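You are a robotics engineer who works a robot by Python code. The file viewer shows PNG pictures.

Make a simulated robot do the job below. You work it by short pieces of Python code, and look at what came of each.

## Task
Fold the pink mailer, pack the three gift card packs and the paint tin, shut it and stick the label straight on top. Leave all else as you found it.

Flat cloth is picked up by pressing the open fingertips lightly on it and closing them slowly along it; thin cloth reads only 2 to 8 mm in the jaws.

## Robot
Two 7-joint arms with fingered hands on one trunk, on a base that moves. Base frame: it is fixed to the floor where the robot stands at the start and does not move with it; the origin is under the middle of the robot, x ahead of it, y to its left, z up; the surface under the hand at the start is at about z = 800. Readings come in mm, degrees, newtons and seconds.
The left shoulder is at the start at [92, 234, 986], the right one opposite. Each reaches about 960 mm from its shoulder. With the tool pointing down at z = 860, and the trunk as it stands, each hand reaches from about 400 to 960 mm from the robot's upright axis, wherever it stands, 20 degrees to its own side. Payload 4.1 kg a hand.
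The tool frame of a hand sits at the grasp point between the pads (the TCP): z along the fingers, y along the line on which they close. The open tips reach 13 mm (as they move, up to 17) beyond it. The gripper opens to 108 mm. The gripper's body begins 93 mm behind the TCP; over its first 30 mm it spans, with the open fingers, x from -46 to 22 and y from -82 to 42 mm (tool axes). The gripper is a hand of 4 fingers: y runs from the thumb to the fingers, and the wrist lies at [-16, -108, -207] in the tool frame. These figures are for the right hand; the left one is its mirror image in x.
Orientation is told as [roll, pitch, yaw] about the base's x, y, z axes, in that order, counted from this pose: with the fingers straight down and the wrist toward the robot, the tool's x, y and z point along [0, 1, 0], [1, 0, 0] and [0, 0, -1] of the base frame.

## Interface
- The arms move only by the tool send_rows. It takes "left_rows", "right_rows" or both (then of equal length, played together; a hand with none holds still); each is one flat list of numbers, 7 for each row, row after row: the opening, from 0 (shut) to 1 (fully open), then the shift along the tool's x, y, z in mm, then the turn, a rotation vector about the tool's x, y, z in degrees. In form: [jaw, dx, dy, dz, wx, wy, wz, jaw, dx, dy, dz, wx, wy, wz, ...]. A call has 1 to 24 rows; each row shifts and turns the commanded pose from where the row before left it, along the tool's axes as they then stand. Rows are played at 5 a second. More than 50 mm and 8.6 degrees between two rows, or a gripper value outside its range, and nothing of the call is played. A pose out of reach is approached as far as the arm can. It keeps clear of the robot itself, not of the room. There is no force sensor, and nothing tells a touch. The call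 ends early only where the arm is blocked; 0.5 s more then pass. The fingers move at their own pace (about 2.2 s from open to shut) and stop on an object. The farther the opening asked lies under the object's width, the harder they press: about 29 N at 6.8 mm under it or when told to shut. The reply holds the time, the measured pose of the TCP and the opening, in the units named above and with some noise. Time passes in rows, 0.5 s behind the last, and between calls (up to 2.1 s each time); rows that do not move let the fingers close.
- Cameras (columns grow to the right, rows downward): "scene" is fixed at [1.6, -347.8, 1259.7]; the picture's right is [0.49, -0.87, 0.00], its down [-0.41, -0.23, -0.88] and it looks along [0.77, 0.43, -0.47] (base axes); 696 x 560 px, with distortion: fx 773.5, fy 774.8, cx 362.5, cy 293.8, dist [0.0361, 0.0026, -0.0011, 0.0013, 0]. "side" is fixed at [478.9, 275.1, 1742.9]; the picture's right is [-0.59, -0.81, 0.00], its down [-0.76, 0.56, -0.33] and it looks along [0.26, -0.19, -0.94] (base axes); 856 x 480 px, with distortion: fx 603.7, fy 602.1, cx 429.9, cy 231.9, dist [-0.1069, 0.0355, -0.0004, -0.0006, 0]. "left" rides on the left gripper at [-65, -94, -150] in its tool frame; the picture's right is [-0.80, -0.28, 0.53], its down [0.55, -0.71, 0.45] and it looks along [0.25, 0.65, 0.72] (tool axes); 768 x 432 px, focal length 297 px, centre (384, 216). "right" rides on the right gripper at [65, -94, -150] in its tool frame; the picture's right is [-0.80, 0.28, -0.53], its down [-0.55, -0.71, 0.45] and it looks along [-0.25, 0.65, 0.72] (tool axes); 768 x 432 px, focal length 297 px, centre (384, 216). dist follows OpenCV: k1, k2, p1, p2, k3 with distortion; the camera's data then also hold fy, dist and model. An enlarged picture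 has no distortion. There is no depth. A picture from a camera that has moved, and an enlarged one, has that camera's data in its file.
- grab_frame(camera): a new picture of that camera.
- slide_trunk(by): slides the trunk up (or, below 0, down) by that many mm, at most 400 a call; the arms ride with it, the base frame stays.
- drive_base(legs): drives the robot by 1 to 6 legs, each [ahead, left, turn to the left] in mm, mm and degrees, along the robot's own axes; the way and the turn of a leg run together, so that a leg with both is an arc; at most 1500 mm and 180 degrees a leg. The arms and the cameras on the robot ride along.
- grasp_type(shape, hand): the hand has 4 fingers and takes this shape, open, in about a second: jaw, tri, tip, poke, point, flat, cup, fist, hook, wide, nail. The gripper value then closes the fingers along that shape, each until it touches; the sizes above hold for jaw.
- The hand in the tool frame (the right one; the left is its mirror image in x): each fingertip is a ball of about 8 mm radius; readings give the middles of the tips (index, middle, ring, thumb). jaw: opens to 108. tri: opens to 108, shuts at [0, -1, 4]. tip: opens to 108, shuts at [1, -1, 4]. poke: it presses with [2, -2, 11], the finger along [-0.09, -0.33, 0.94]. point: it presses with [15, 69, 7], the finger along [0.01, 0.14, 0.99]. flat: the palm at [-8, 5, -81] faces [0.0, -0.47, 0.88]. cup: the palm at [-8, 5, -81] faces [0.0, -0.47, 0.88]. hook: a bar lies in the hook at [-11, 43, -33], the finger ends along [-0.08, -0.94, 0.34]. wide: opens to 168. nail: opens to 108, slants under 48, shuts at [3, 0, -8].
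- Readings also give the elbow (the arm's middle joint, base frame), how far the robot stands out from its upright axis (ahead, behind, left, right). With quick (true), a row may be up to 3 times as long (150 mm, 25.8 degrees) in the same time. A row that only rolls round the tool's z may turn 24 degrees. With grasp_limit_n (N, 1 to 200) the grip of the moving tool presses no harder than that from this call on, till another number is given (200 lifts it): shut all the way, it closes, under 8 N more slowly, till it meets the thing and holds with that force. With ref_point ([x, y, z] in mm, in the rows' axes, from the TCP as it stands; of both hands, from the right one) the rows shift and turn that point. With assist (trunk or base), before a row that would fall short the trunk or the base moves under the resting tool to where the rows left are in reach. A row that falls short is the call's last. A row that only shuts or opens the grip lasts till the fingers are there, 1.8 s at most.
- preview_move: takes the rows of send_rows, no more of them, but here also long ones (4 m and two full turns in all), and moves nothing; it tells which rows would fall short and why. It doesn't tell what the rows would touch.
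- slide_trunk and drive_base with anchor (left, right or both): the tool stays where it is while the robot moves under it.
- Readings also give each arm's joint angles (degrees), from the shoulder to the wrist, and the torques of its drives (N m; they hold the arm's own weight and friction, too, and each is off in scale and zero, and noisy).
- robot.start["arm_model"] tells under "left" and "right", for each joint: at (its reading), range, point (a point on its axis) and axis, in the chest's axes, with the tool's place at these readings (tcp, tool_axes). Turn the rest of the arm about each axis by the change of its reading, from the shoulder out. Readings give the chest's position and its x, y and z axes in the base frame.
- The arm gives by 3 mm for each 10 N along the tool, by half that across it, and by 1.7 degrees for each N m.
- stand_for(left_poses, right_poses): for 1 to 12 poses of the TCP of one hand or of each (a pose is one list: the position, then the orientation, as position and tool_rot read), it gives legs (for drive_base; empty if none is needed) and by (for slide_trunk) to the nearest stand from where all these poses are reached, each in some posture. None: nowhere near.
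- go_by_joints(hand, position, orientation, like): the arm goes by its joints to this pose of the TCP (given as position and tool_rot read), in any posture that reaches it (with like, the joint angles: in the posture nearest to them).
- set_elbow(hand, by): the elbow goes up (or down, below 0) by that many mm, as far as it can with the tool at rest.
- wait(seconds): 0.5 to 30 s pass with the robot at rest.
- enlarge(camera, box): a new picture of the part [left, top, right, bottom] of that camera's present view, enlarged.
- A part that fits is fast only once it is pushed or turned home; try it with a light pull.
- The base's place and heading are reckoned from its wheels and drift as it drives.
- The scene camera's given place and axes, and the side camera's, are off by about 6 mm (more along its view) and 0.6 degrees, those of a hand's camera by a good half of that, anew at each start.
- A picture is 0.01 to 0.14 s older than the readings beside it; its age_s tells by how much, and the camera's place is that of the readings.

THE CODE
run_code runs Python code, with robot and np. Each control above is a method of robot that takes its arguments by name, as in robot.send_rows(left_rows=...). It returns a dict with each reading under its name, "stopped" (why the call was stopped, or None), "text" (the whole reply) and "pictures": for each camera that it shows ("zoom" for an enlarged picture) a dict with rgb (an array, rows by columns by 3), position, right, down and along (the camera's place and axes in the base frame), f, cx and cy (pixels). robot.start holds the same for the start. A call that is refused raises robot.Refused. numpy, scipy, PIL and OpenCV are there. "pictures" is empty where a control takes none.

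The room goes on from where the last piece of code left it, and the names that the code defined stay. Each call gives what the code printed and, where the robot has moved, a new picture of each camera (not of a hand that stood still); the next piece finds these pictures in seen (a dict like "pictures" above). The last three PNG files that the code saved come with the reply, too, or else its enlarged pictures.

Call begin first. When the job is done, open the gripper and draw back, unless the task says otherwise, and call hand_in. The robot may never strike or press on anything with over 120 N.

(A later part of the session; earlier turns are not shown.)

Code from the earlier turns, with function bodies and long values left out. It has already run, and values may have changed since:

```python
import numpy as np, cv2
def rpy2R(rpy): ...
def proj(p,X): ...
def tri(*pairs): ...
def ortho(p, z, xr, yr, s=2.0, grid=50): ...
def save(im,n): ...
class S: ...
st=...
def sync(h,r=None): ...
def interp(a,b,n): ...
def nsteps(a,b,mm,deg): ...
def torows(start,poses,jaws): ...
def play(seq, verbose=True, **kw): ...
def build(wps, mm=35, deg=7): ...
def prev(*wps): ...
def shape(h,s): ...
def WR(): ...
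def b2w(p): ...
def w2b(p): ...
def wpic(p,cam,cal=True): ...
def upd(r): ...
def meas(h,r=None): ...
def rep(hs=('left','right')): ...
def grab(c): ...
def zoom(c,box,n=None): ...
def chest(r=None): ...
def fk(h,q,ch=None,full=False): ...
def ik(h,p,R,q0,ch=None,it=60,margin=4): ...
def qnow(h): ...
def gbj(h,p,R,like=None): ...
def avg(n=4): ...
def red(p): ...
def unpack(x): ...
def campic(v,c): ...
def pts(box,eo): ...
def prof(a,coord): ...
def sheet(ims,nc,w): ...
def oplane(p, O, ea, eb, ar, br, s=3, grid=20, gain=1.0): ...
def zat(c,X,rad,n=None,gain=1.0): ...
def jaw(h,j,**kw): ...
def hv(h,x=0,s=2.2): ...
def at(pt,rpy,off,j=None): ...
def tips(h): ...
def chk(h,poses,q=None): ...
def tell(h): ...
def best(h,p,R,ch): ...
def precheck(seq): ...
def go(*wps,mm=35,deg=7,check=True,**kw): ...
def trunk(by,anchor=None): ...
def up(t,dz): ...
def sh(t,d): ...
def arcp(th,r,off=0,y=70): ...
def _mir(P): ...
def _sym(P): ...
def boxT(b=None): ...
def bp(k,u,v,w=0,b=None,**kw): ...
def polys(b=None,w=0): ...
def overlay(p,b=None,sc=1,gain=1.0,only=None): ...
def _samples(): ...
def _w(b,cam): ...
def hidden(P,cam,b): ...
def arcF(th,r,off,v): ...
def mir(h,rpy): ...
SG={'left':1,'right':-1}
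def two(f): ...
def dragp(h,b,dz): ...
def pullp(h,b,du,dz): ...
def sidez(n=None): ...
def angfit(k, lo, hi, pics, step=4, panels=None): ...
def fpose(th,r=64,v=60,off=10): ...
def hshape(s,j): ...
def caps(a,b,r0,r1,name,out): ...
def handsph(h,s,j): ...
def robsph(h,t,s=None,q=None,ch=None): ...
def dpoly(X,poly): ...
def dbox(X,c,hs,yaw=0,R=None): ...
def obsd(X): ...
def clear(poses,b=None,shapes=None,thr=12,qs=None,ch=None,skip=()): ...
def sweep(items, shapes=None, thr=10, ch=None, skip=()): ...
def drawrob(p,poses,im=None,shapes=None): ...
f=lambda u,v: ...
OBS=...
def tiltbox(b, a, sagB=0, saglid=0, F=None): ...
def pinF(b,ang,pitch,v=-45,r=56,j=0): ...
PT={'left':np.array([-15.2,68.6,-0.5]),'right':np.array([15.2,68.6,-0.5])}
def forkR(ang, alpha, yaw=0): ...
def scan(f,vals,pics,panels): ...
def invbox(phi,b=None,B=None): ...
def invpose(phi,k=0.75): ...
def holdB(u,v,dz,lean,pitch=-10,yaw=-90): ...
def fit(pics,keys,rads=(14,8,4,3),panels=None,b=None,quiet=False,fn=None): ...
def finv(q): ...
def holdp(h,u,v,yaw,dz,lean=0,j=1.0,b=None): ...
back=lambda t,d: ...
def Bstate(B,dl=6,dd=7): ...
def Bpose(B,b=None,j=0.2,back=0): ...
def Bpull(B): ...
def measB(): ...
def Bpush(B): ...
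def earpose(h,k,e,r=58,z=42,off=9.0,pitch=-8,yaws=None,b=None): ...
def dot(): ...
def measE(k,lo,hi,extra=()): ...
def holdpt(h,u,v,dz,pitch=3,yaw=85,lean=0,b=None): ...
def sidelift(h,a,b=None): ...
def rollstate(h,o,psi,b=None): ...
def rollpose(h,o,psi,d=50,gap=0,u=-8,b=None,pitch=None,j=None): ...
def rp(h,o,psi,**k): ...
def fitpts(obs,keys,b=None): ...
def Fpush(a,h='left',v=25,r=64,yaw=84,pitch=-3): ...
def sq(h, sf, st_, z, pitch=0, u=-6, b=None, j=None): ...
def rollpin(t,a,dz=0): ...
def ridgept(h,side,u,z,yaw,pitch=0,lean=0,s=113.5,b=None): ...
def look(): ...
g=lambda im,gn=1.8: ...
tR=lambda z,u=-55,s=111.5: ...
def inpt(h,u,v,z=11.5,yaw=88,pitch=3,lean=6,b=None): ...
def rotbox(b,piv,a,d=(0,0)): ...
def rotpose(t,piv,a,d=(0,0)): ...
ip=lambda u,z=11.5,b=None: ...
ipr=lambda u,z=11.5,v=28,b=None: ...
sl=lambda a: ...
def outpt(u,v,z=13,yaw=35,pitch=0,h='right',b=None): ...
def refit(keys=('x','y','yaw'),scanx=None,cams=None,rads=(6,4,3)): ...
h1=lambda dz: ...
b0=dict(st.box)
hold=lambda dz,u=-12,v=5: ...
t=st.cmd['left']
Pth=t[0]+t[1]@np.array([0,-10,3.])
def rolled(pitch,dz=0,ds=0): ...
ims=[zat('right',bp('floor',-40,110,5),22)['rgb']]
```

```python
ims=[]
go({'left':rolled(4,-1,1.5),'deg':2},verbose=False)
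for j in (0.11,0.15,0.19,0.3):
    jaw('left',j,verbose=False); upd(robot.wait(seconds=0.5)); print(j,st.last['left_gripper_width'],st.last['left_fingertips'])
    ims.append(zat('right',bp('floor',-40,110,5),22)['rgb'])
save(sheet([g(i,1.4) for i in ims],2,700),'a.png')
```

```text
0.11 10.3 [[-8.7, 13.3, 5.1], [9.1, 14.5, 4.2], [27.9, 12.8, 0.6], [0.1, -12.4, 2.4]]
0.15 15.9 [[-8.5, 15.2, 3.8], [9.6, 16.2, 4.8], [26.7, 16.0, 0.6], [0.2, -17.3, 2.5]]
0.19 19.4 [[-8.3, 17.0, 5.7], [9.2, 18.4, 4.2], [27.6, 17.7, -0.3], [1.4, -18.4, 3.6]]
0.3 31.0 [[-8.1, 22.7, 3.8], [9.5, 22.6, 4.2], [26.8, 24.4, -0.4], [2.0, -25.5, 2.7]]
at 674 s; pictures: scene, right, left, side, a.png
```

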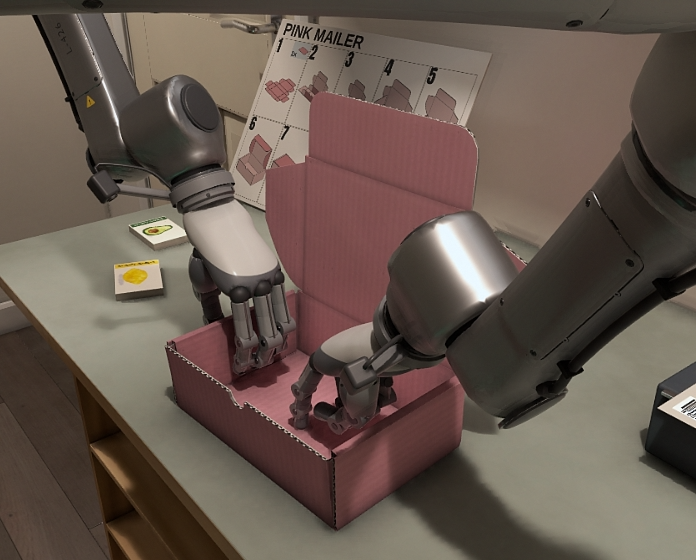

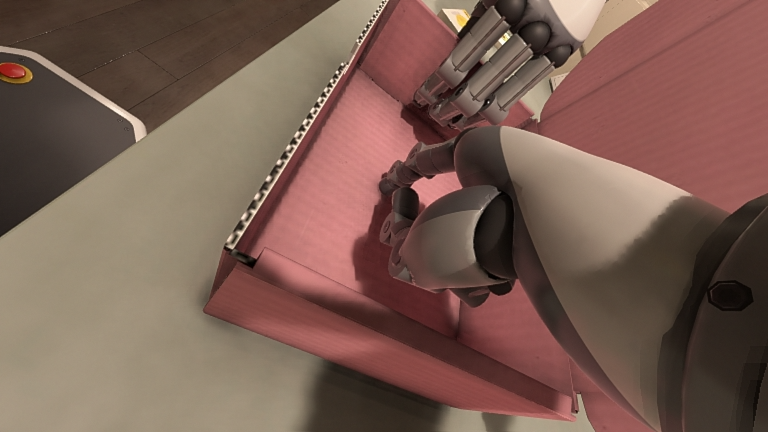

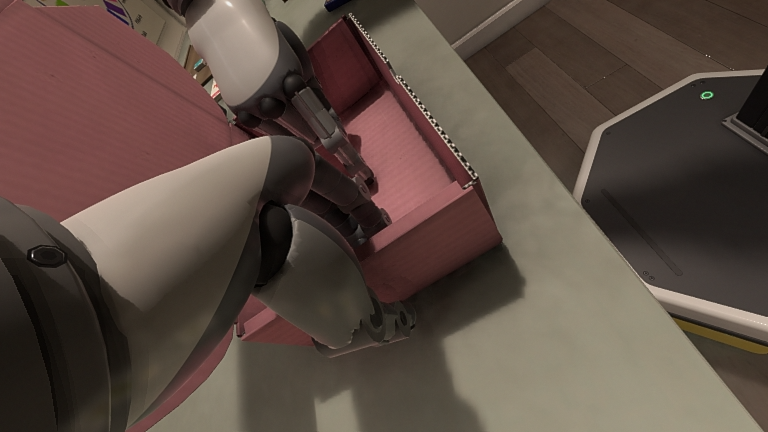

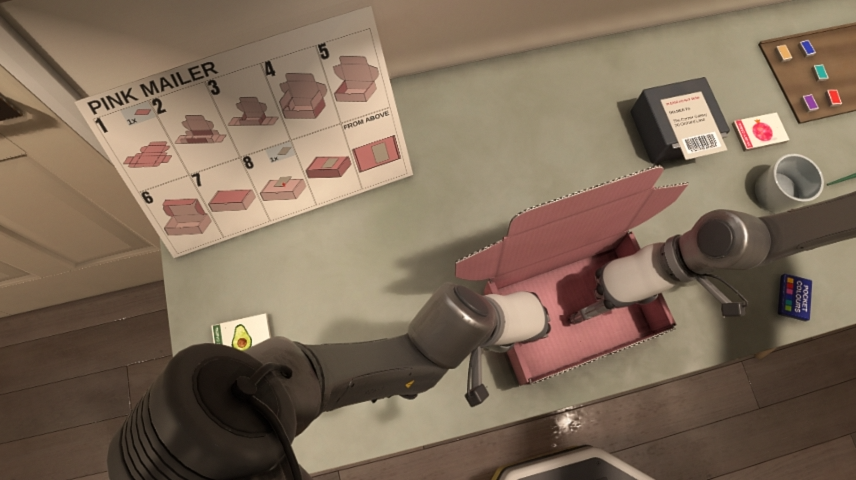

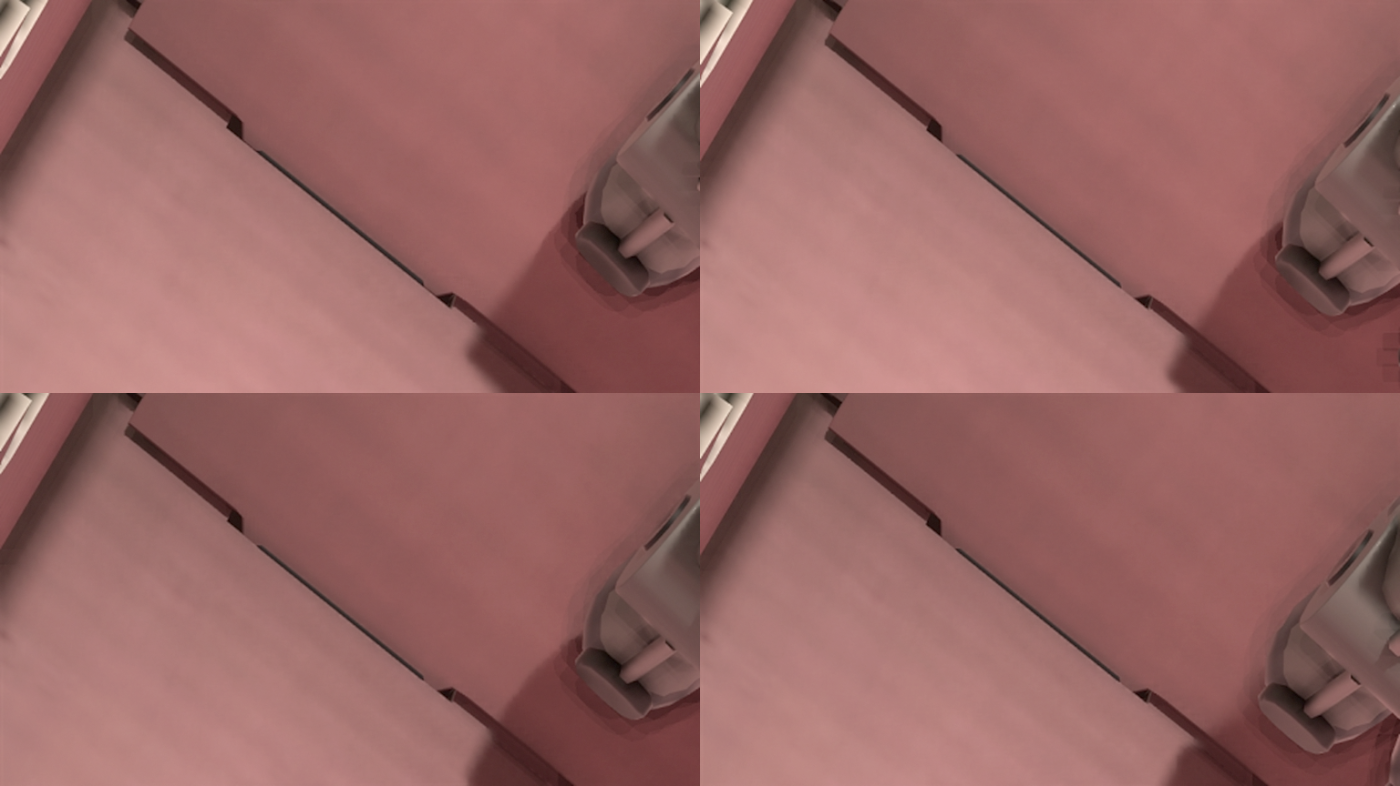

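```python
st.box.update(oL=89,rL=92,iL=88,eFL=90,eBL=90); b0=dict(st.box)
jaw('left',0.36,verbose=False,grasp_limit_n=200)
go({'left':up(st.cmd['left'],62),'right':hold(20),'mm':15},verbose=False)
lv=at(bp('floor',-20,125,0)*[1,1,0]+[0,0,915],[0,-3,b0['yaw']-88],[0,0,0])
rv=at(bp('floor',-35,-50,0)*[1,1,0]+[0,0,912],[0,-3,b0['yaw']+88],PT['right'])
go({'right':hold(95),'left':lv},{'right':rv})
pics=refit(keys=('x','y','yaw','F','B','oL','oR','lid'),rads=(5,4,3)); b0=dict(st.box)
ims=[zat('right',bp('floor',u,110,5),24)['rgb'] for u in (-40,40)]+[zat('left',bp('floor',u,-110,5),24)['rgb'] for u in (-40,40)]
save(sheet([g(i,1.5) for i in ims],2,700),'a.png')
```

```text
left t=678.5 pos [480.2 130.1 914.4] rpy [ -0.2  -3.1 -82.6] err [-0.6 -0.8 -0.6] 0.5deg w 37.5 q [  91   62 -130  120    3    3   66]
right t=678.5 pos [ 500.8 -115.2  906.7] rpy [-0. -3. 93.] err [ 1.  -2.8 -1.2] 0.0deg w 0.1 q [  88   58 -125  107  -16   18   79]
fit {'x': 511.2, 'y': 9.8, 'yaw': 5.4, 'F': 88.7, 'B': 85.2, 'oL': 87.8, 'oR': 87.3, 'lid': 0.7} n 969 med 1.05 {'F': 107, 'B': 0, 'oL': 95, 'oR': 91, 'lid': 2}
at 679 s; pictures: scene, right, left, side, a.png
```

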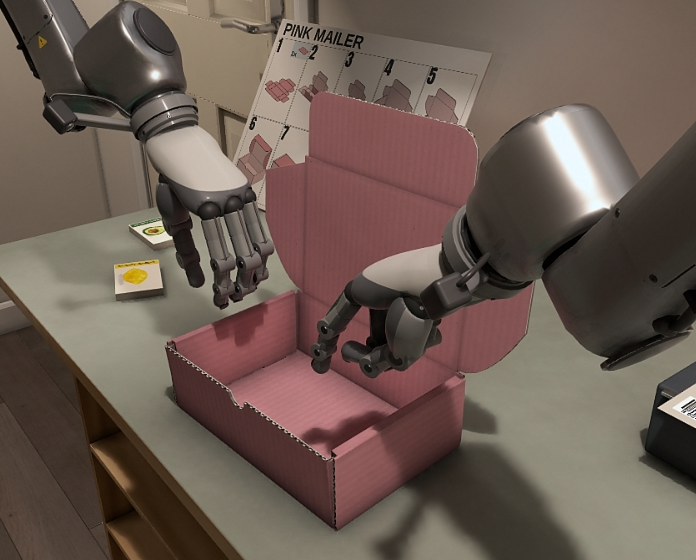

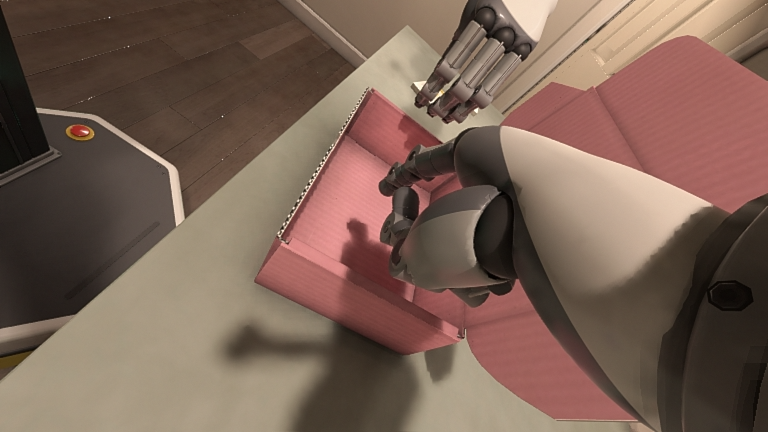

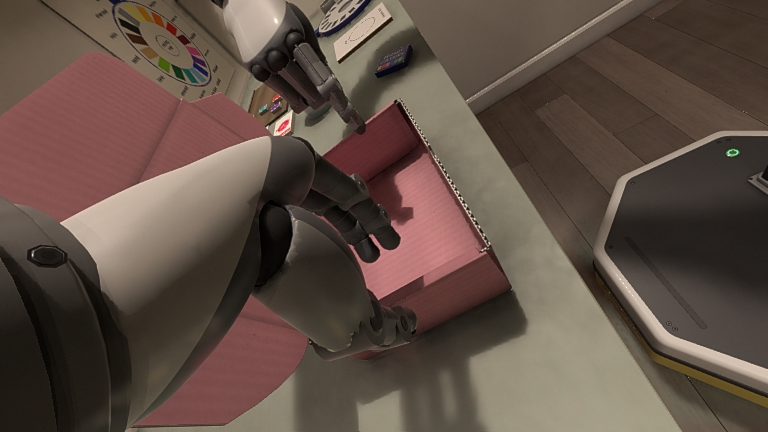

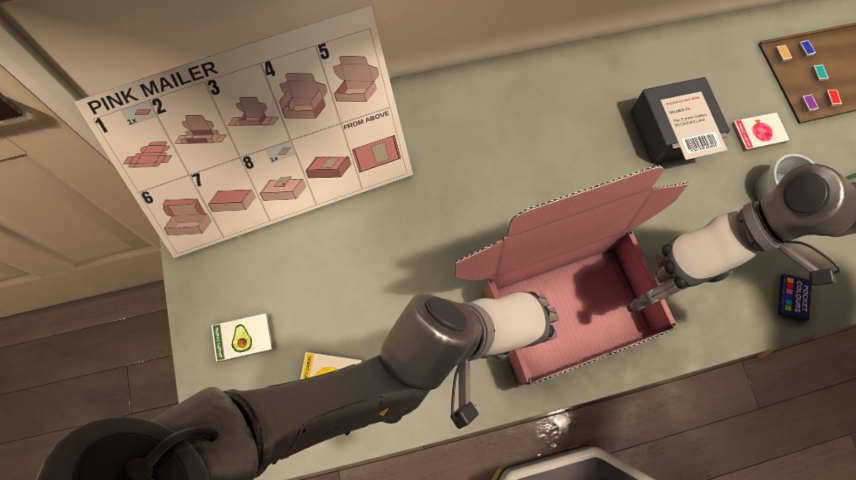

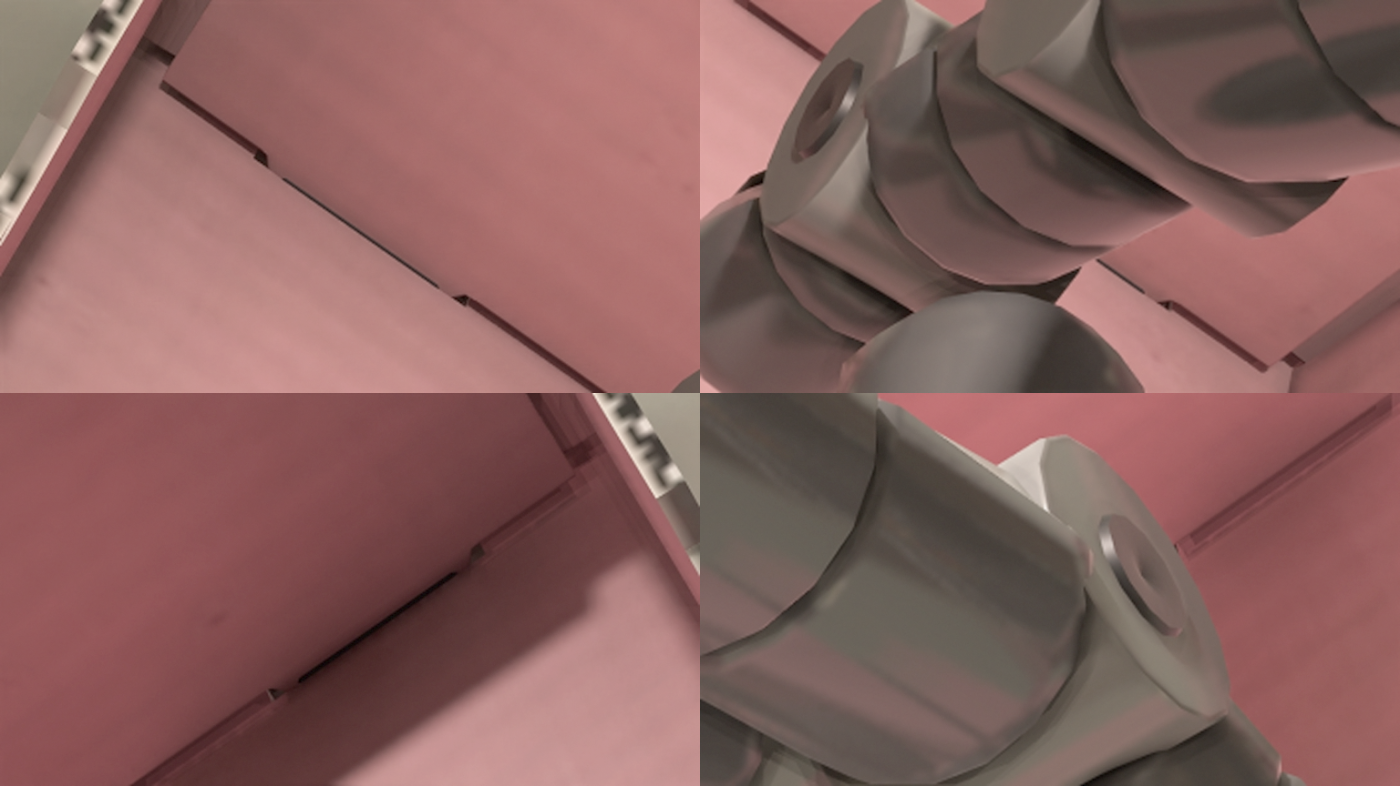

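```python
lv=at([470,300,960],[0,-10,-45],[0,0,0]); rv=at([520,-230,960],[0,-10,55],[0,0,0])
wps=[{'left':sh(st.cmd['left'],[0,60,20]),'right':sh(st.cmd['right'],[0,-60,30])},{'left':lv,'right':rv}]
seq=build(wps); sweep([(i,{'left':p,'right':q},b0) for i,(p,q) in enumerate(zip(seq['left'],seq['right']))],thr=15)
go(*wps)
shape('left','tri'); shape('right','tri')
grab('side')
def topv(X,z,r=70,cam='side',s=5):
    return ortho(zat(cam,[X[0],X[1],z],r*1.25),z,(X[0]-r,X[0]+r),(X[1]-r,X[1]+r),s=s,grid=20)
save(sheet([topv((600,520),814),topv((500,400),814),topv((740,-432),814),topv((440,-360),816)],2,700),'a.png')
```

```text
all clear
left t=680.6 pos [468.2 300.8 959.8] rpy [  0.1  -9.7 -44.9] err [-1.8  0.8 -0.2] 0.3deg w 37.5 q [  59   96 -101  131    0   -8   73]
right t=680.6 pos [ 521.3 -230.   959.2] rpy [  0.1 -10.   55. ] err [ 1.3  0.  -0.8] 0.1deg w 0.1 q [  77   83 -115  120   -9   -1   85]
left tri [[-8.8, 56.3, 4.8], [9.1, 61.6, 5.3], [26.5, -8.2, -55.9], [6.7, -60.7, 1.8]]
right tri [[8.2, 61.4, 4.3], [-10.4, 58.4, 4.2], [-26.4, -7.3, -61.4], [-7.4, -55.9, 2.8]]
at 682 s; pictures: scene, right, left, side, a.png
```

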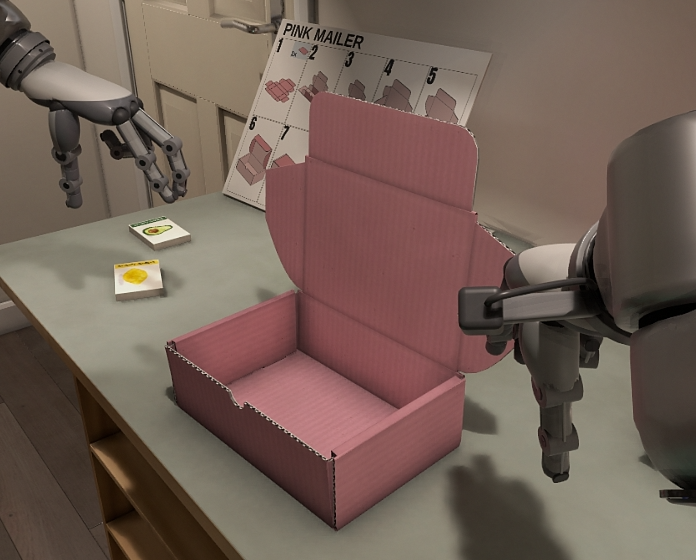

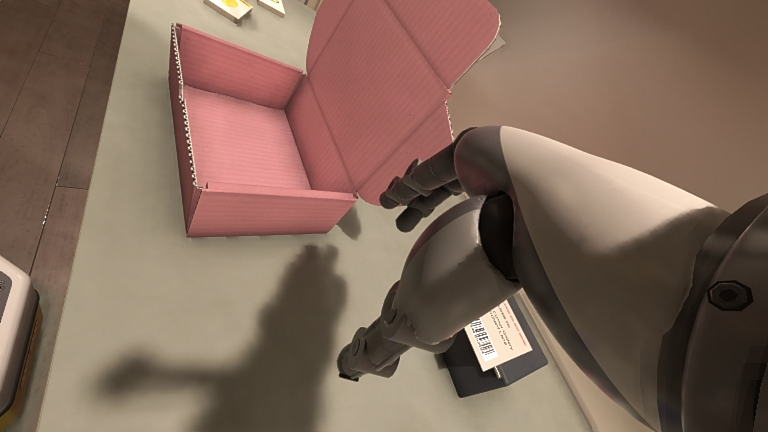

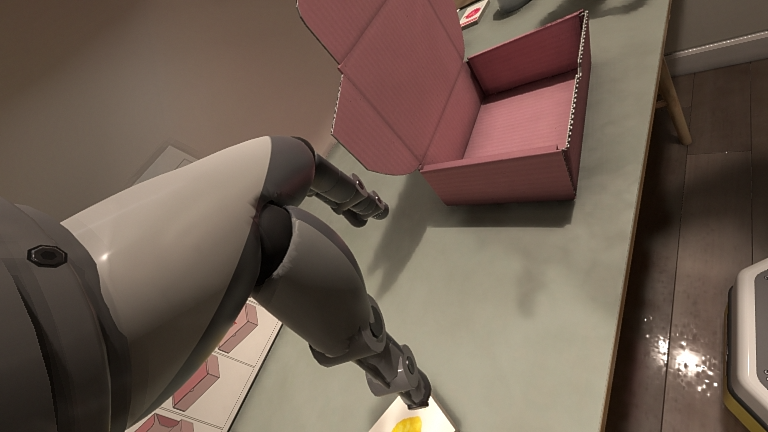

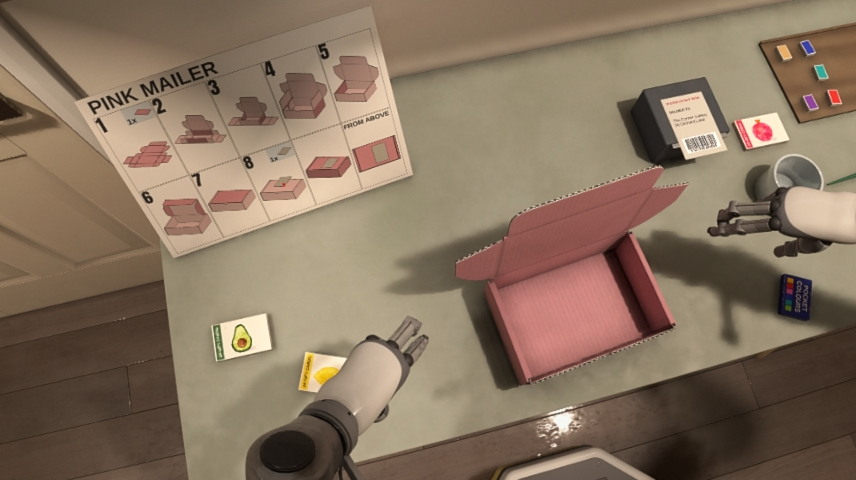

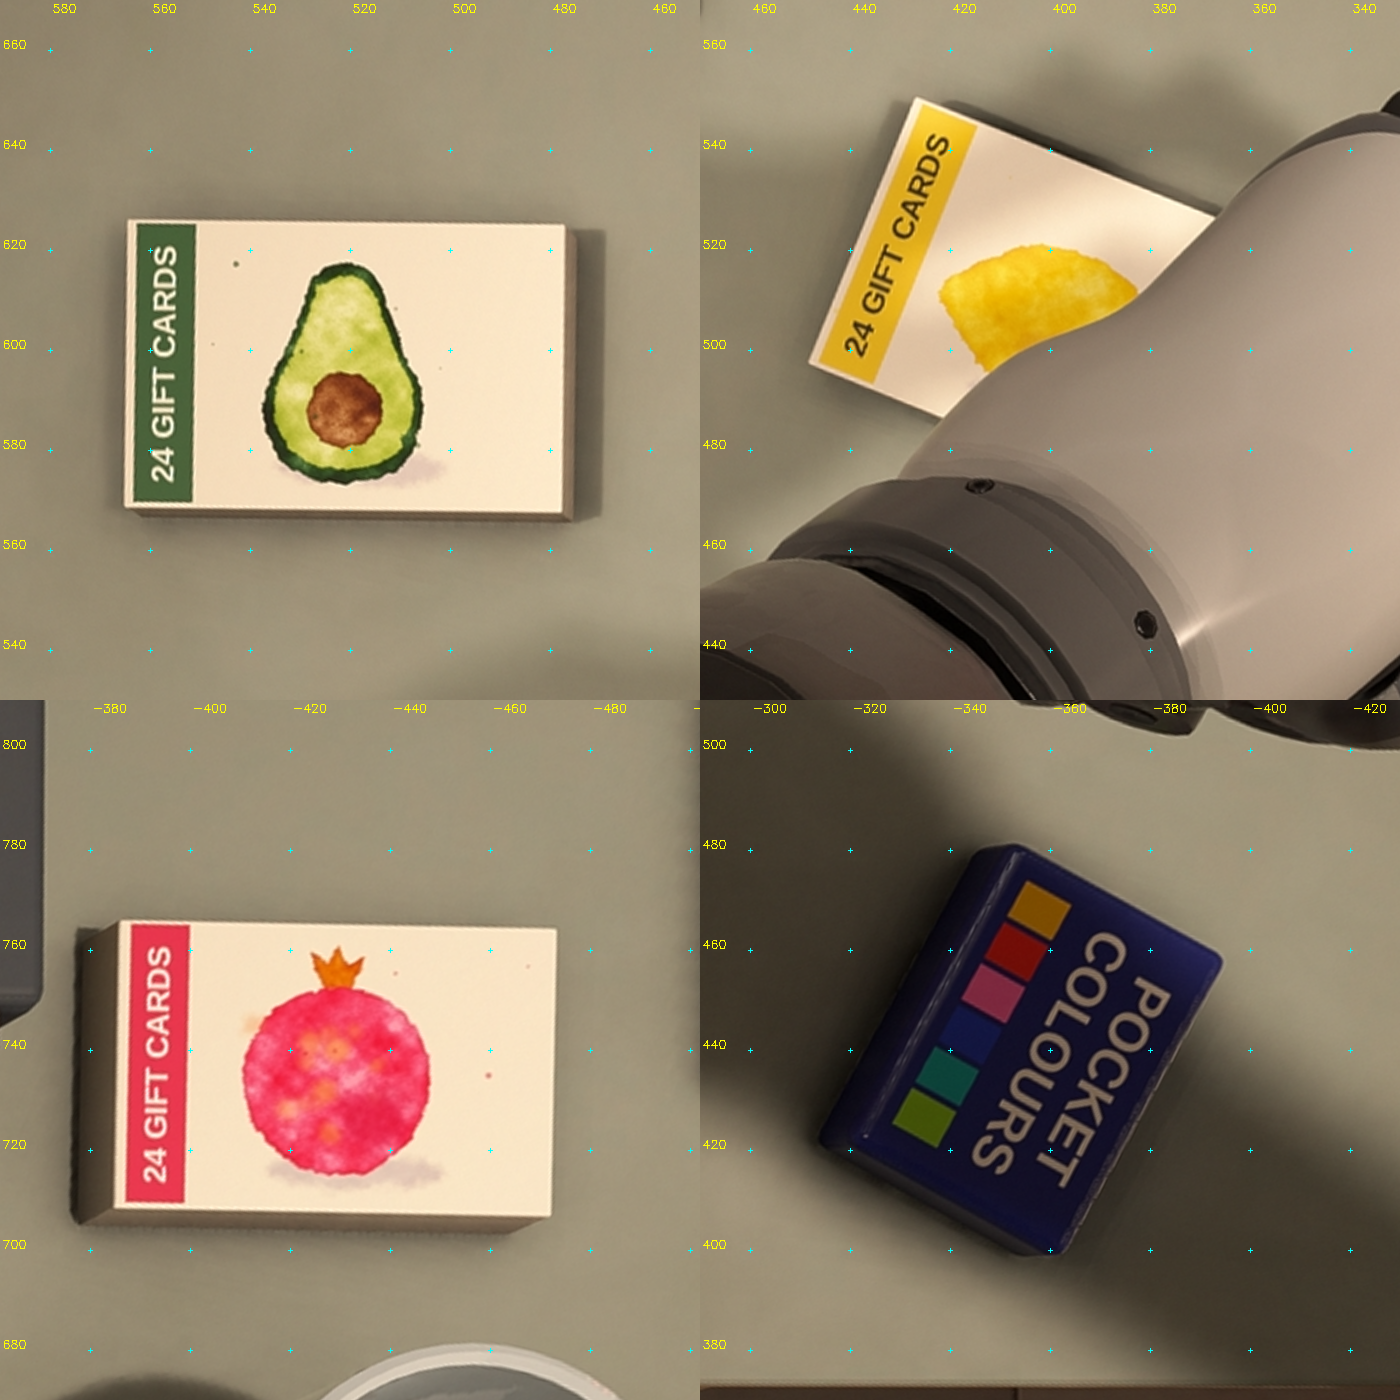

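```python
IT={'avo':(596.9,521,-0.7),'lemon':(507.7,397.0,-21.9),'pom':(736.4,-429.1,-1.2),'tin':(440,-357.5,60.8)}
def gp(h,x,y,yaw,z=814.5,j=0.8): return at([x,y,z],[0,0,yaw],[SG[h],0,0],j)
OBS['lemon']=([507.7,397,807],[28.5,43.6,7],-21.9); OBS['avo']=([596.9,521,807],[28.5,43.6,7]); OBS['pom']=([736.4,-429.1,807],[28.5,43.6,7]); OBS['tin']=([440,-357.5,808],[25,34,8],60.8)
gl=gp('left',*IT['lemon']); gr=gp('right',*IT['pom'],j=0.75)
wps=[{'left':up(gl,110),'right':sh(gr,[-60,40,135])},{'left':up(gl,60),'right':up(gr,100)},{'left':up(gl,25),'right':up(gr,25),'mm':20}]
seq=build(wps+[{'left':gl,'right':gr,'mm':8}]); sweep([(i,{'left':p,'right':q},b0) for i,(p,q) in enumerate(zip(seq['left'],seq['right']))],thr=20)
print(precheck(seq))
```

```text
l:middletip/table 3@19; l:indextip/table 3@19; r:middletip/table 3@19; r:indextip/table 3@19; r:thumbtip/table 4@19; l:thumbtip/table 4@19; r:thumbtip/pom 11@19; r:indextip/pom 11@19; r:middletip/pom 12@19; r:index2/pom 12@19; l:indextip/lemon 13@19; l:thumbtip/lemon 13@19; l:index2/lemon 14@19; l:middletip/lemon 14@19; l:index2/table 16@19; r:index2/table 16@19; r:thumb2/pom 16@19; r:thumbtip/cup 17@13; l:thumb2/lemon 17@19; l:middle2/table 18@19; r:middle2/table 18@19; r:thumb2/cup 18@14; r:thumb1/cup 19@17
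True
at 682 s; pictures: scene, side
```

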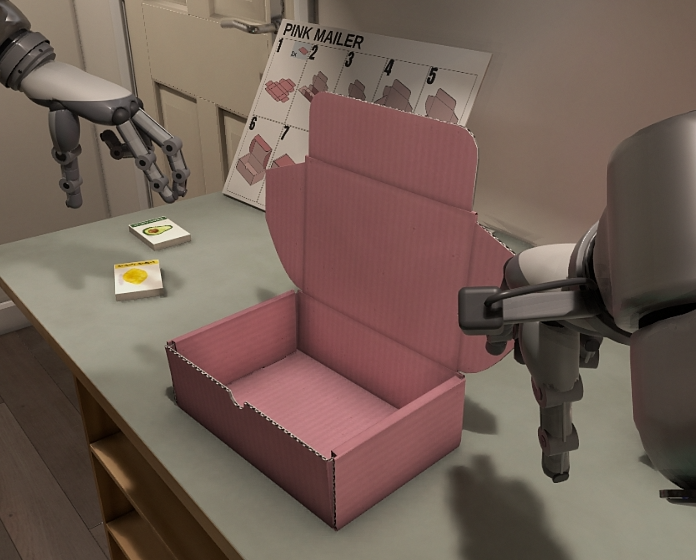

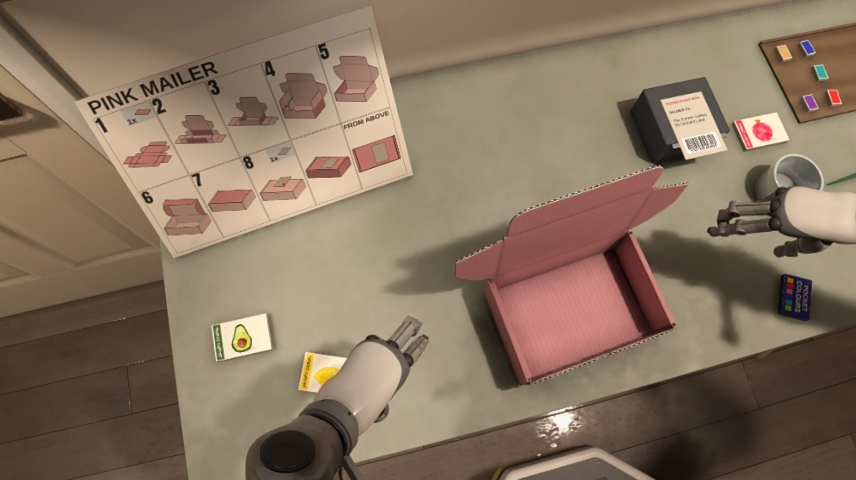

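```python
go(*wps)
def hv(h,X,z,r=70): 
    p=grab(h); return ortho(p,z,(X[0]-r,X[0]+r),(X[1]-r,X[1]+r),s=5,grid=20)
save(sheet([hv('left',IT['lemon'],814),hv('right',IT['pom'],814)],2,700),'a.png'); tell('left'); tell('right')
```

```text
left t=686.1 pos [505.1 395.7 838.6] rpy [ -0.    0.2 -21.9] err [-2.2 -0.4 -0.9] 0.2deg w 84.4 q [  50   87 -100  114    0  -18   87]
right t=686.1 pos [ 737.6 -429.   838.5] rpy [ 0.1 -0.1 -1. ] err [ 1.2 -0.9 -1. ] 0.2deg w 81.7 q [  73   63 -117   79   35  -16   90]
left err [-2.2 -0.4 -0.9] tips tool [[-8.6, 49.4, 3.9], [9.2, 50.4, 3.9], [27.5, -6.5, -60.0], [5.8, -51.2, 1.4]] 
    W [[547.8, 369.3, 834.5], [555.3, 385.4, 834.5], [509.6, 423.6, 898.6], [459.8, 420.2, 837.4]]
right err [ 1.2 -0.9 -1. ] tips tool [[8.7, 47.9, 3.7], [-9.8, 47.4, 4.0], [-27.0, -7.6, -60.2], [-5.2, -48.0, 2.4]] 
    W [[785.6, -421.1, 834.9], [784.8, -439.6, 834.6], [729.4, -456.0, 898.6], [689.5, -433.4, 836.0]]
at 686 s; pictures: scene, right, left, side, a.png
```

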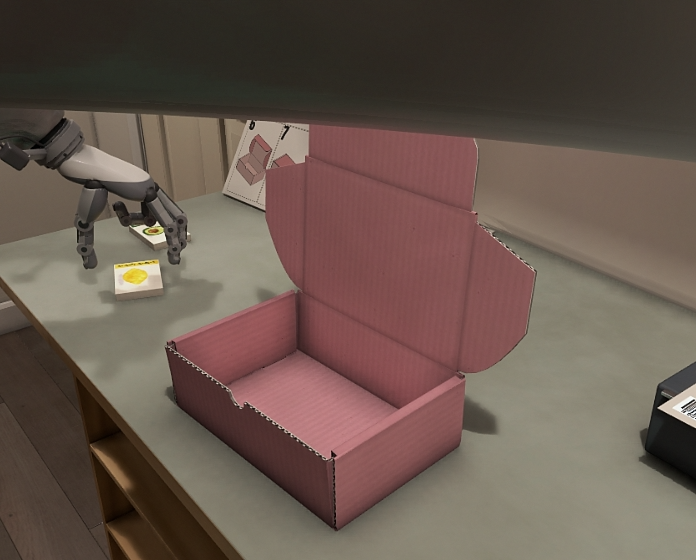

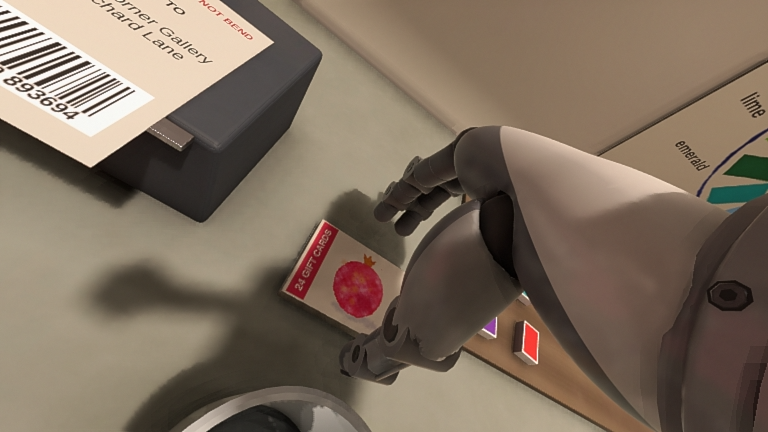

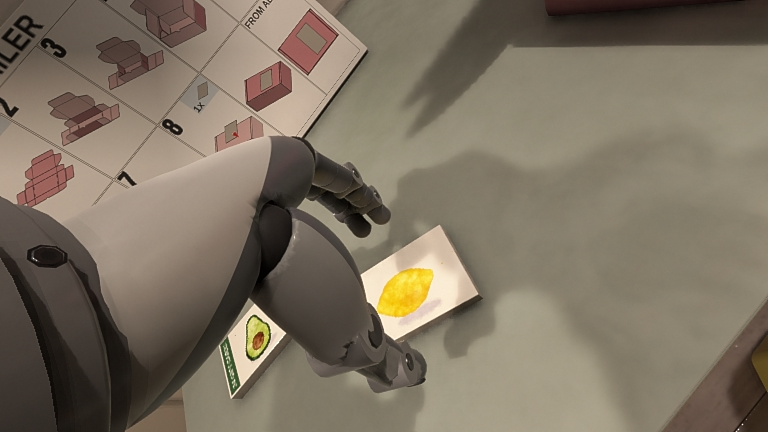

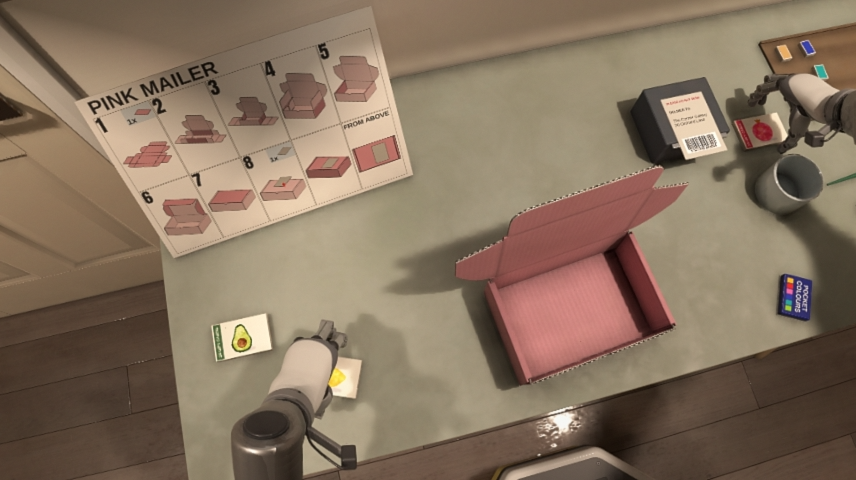

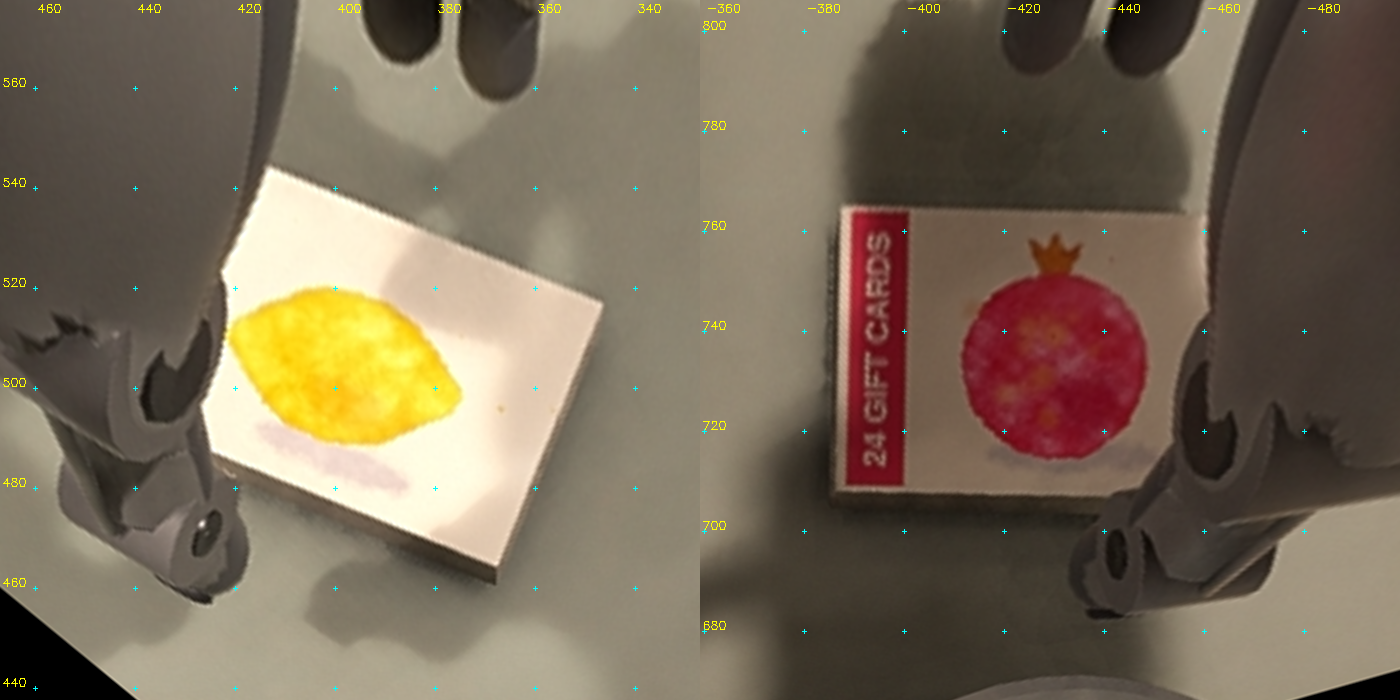

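```python
gl=sh(gl,[1.5,0.3,0.5]); gr=sh(gr,[-1.5,0,0.5])
go({'left':gl,'right':gr,'mm':6},verbose=False)
go({'left':(None,None,0.3),'right':(None,None,0.3)},grasp_limit_n=10); upd(robot.wait(seconds=1.0))
print(st.last['left_gripper_width'],st.last['right_gripper_width'])
go({'left':up(st.cmd['left'],30),'right':up(st.cmd['right'],30),'mm':8})
```

```text
left t=689.7 pos [507.6 397.8 815.3] rpy [  0.    0.2 -22. ] err [-1.2  1.4  0.3] 0.2deg w 52.7 q [ 45  84 -97 111  -2 -17  88]
right t=689.7 pos [ 737.  -428.2  812.9] rpy [ 0.1 -0.3 -1.2] err [ 2.1 -0.1 -2.1] 0.3deg w 53.6 q [  69   61 -114   76   33  -15   90]
52.6 52.9
left t=692.0 pos [507.3 396.8 844.8] rpy [  0.    0.3 -21.9] err [-1.5  0.4 -0.2] 0.3deg w 52.1 q [  50   87 -100  115    2  -18   85]
right t=692.0 pos [ 737.2 -428.4  843. ] rpy [ 0.1 -0.3 -1.2] err [ 2.3 -0.3 -2. ] 0.3deg w 52.7 q [  73   63 -117   80   36  -16   88]
at 692 s; pictures: scene, right, left, side
```

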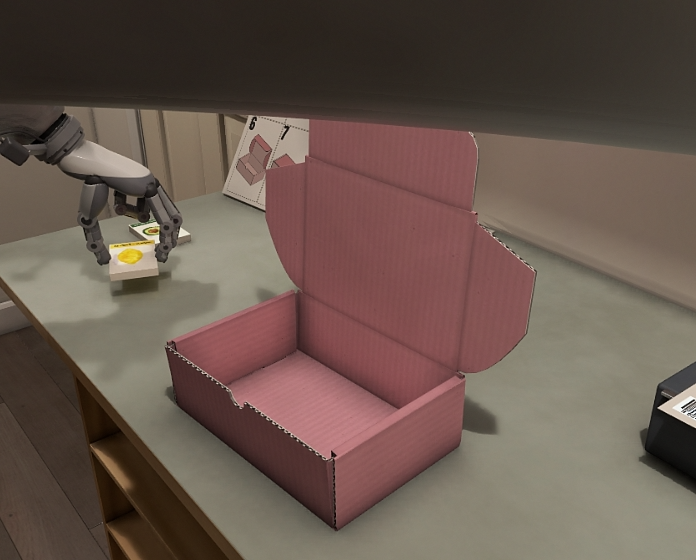

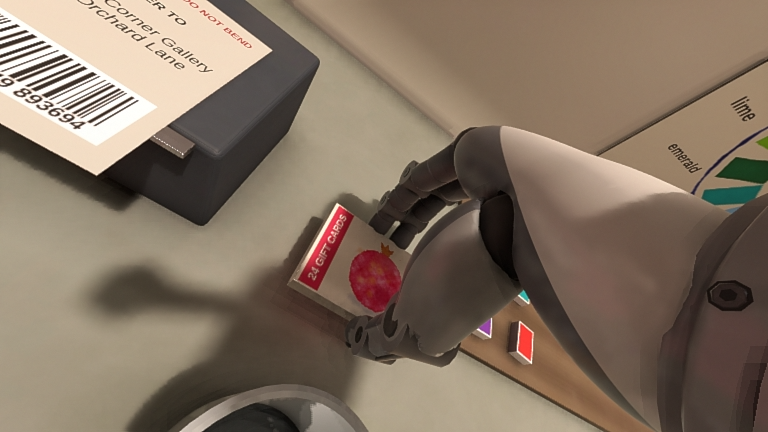

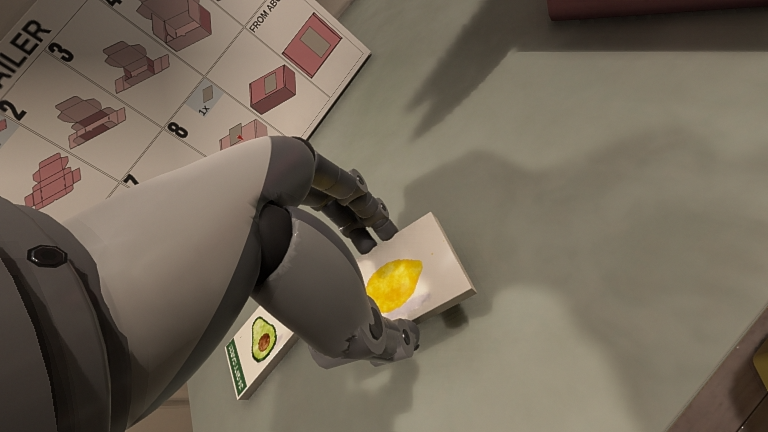

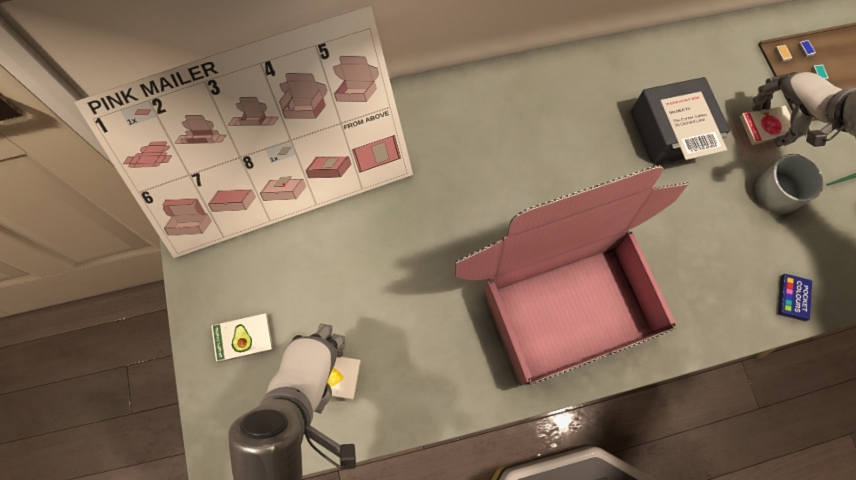

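```python
def inbox(h,u,v,z,j=None):
    P=bp('floor',u,v,0,b=b0); t=at([P[0],P[1],z],[0,0,b0['yaw']],[SG[h],0,0])
    return t if j is None else t+(j,)
del OBS['lemon'],OBS['pom']
UP=8
wps=[{'left':up(st.cmd['left'],70),'right':up(st.cmd['right'],85),'mm':20},{'left':inbox('left',UP-5,47,915),'right':at([540,-300,930],[0,0,5],[0,0,0]),'mm':25},{'left':inbox('left',UP,47,835),'mm':15}]
seq=build(wps+[{'left':inbox('left',UP,47,817.7)},{'left':inbox('left',UP,47,817.7,0.68)},{'left':inbox('left',UP,47,915)}]); sweep([(i,{'left':p,'right':q},b0) for i,(p,q) in enumerate(zip(seq['left'],seq['right']))],thr=20)
print(precheck(seq))
go(*wps)
```

```text
l:middletip/floor 3@25; l:indextip/floor 3@25; l:thumbtip/floor 4@25; l:middle1/B 5@26; l:middle2/B 5@26; l:middletip/table 6@25; l:indextip/table 6@25; l:thumbtip/table 7@25; l:middletip/B 8@26; l:middle1/lid 8@27; l:middle2/lid 8@27; l:middletip/lid 13@28; l:index2/floor 16@25; l:indextip/B 17@26; l:index2/B 18@26; l:middle2/floor 18@25; l:middle1/dL 19@13; l:middle2/dL 19@13; l:index2/table 19@25
True
left t=698.8 pos [515.6  57.8 833.6] rpy [0.3 0.4 5.6] err [ 0.8  1.4 -1.4] 0.5deg w 51.9 q [  63   37 -102  121   19  -86  119]
right t=698.8 pos [ 543.9 -301.   929.6] rpy [-0.1  0.1  4.9] err [ 3.9 -1.  -0.4] 0.2deg w 52.7 q [  76   80 -116  129   15  -46  102]
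at 699 s; pictures: scene, right, left, side
```

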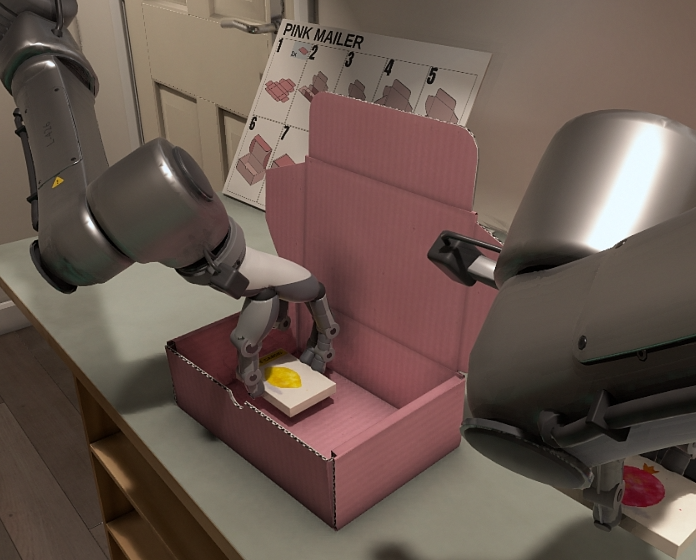

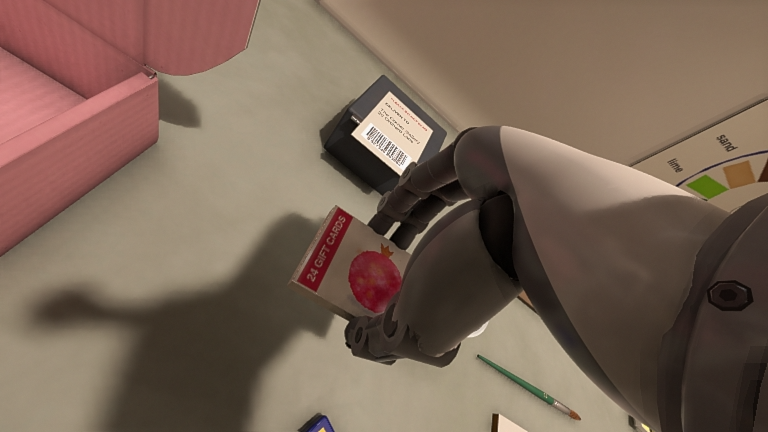

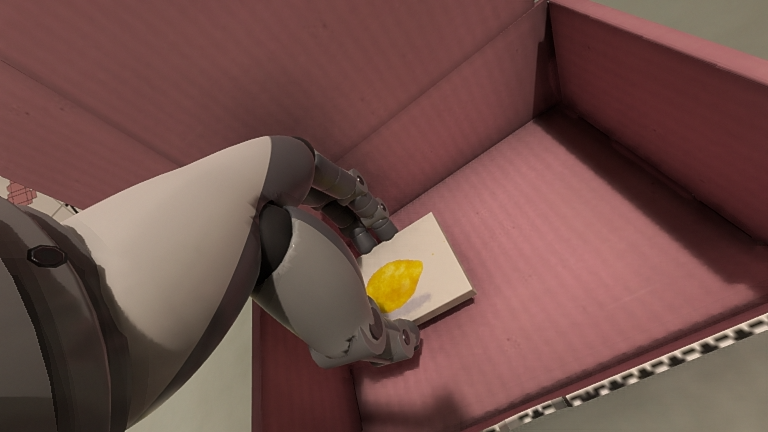

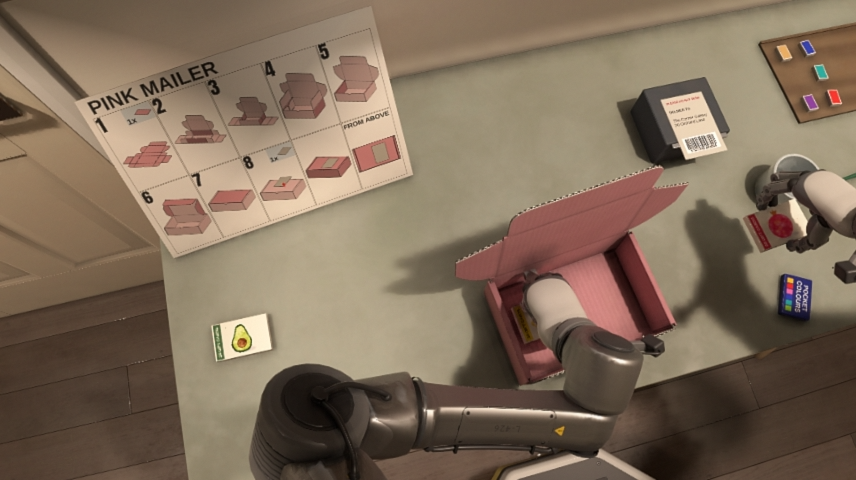

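```python
UP=5
go({'left':inbox('left',UP,46,825),'mm':6},{'left':inbox('left',UP,46,818.6),'mm':3})
jaw('left',0.66,verbose=False); upd(robot.wait(seconds=0.5)); tell('left')
go({'left':inbox('left',UP,46,850),'mm':10},{'left':inbox('left',UP-8,50,915)},verbose=False)
gl=gp('left',*IT['avo'],z=815)
wps=[{'left':at([500,300,915],[0,0,0],[0,0,0],0.8)},{'left':up(gl,70)},{'left':up(gl,25),'mm':20}]
seq=build(wps+[{'left':gl}]); sweep([(i,{'left':p},b0) for i,p in enumerate(seq['left'])],thr=12)
go(*wps)
save(sheet([hv('left',IT['avo'],814),ortho(zat('side',bp('floor',0,0,15),150),816.7,(420,610),(-120,140),s=3,grid=20)],2,700),'a.png')
```

```text
left t=700.3 pos [512.2  57.2 817. ] rpy [0.3 0.3 5.7] err [ 0.3  2.1 -1.6] 0.5deg w 51.9 q [  62   36 -103  119   17  -85  119]
left err [ 0.1  2.1 -1.9] tips tool [[-9.2, 42.6, 4.0], [8.1, 43.4, 5.4], [27.0, -8.1, -59.4], [4.3, -43.6, 3.2]] 
    W [[555.3, 52.3, 812.4], [554.4, 69.6, 811.1], [501.6, 83.0, 876.3], [468.2, 57.2, 813.8]]
l:middletip/table 4@17; l:indextip/table 4@17; l:thumbtip/table 5@17
left t=708.1 pos [594.5 523.  836.9] rpy [ 0.3  0.4 -0.2] err [-2.4  3.  -3.1] 0.7deg w 87.8 q [ 52  82 -99  94  18 -16  88]
at 708 s; pictures: scene, left, side, a.png
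```

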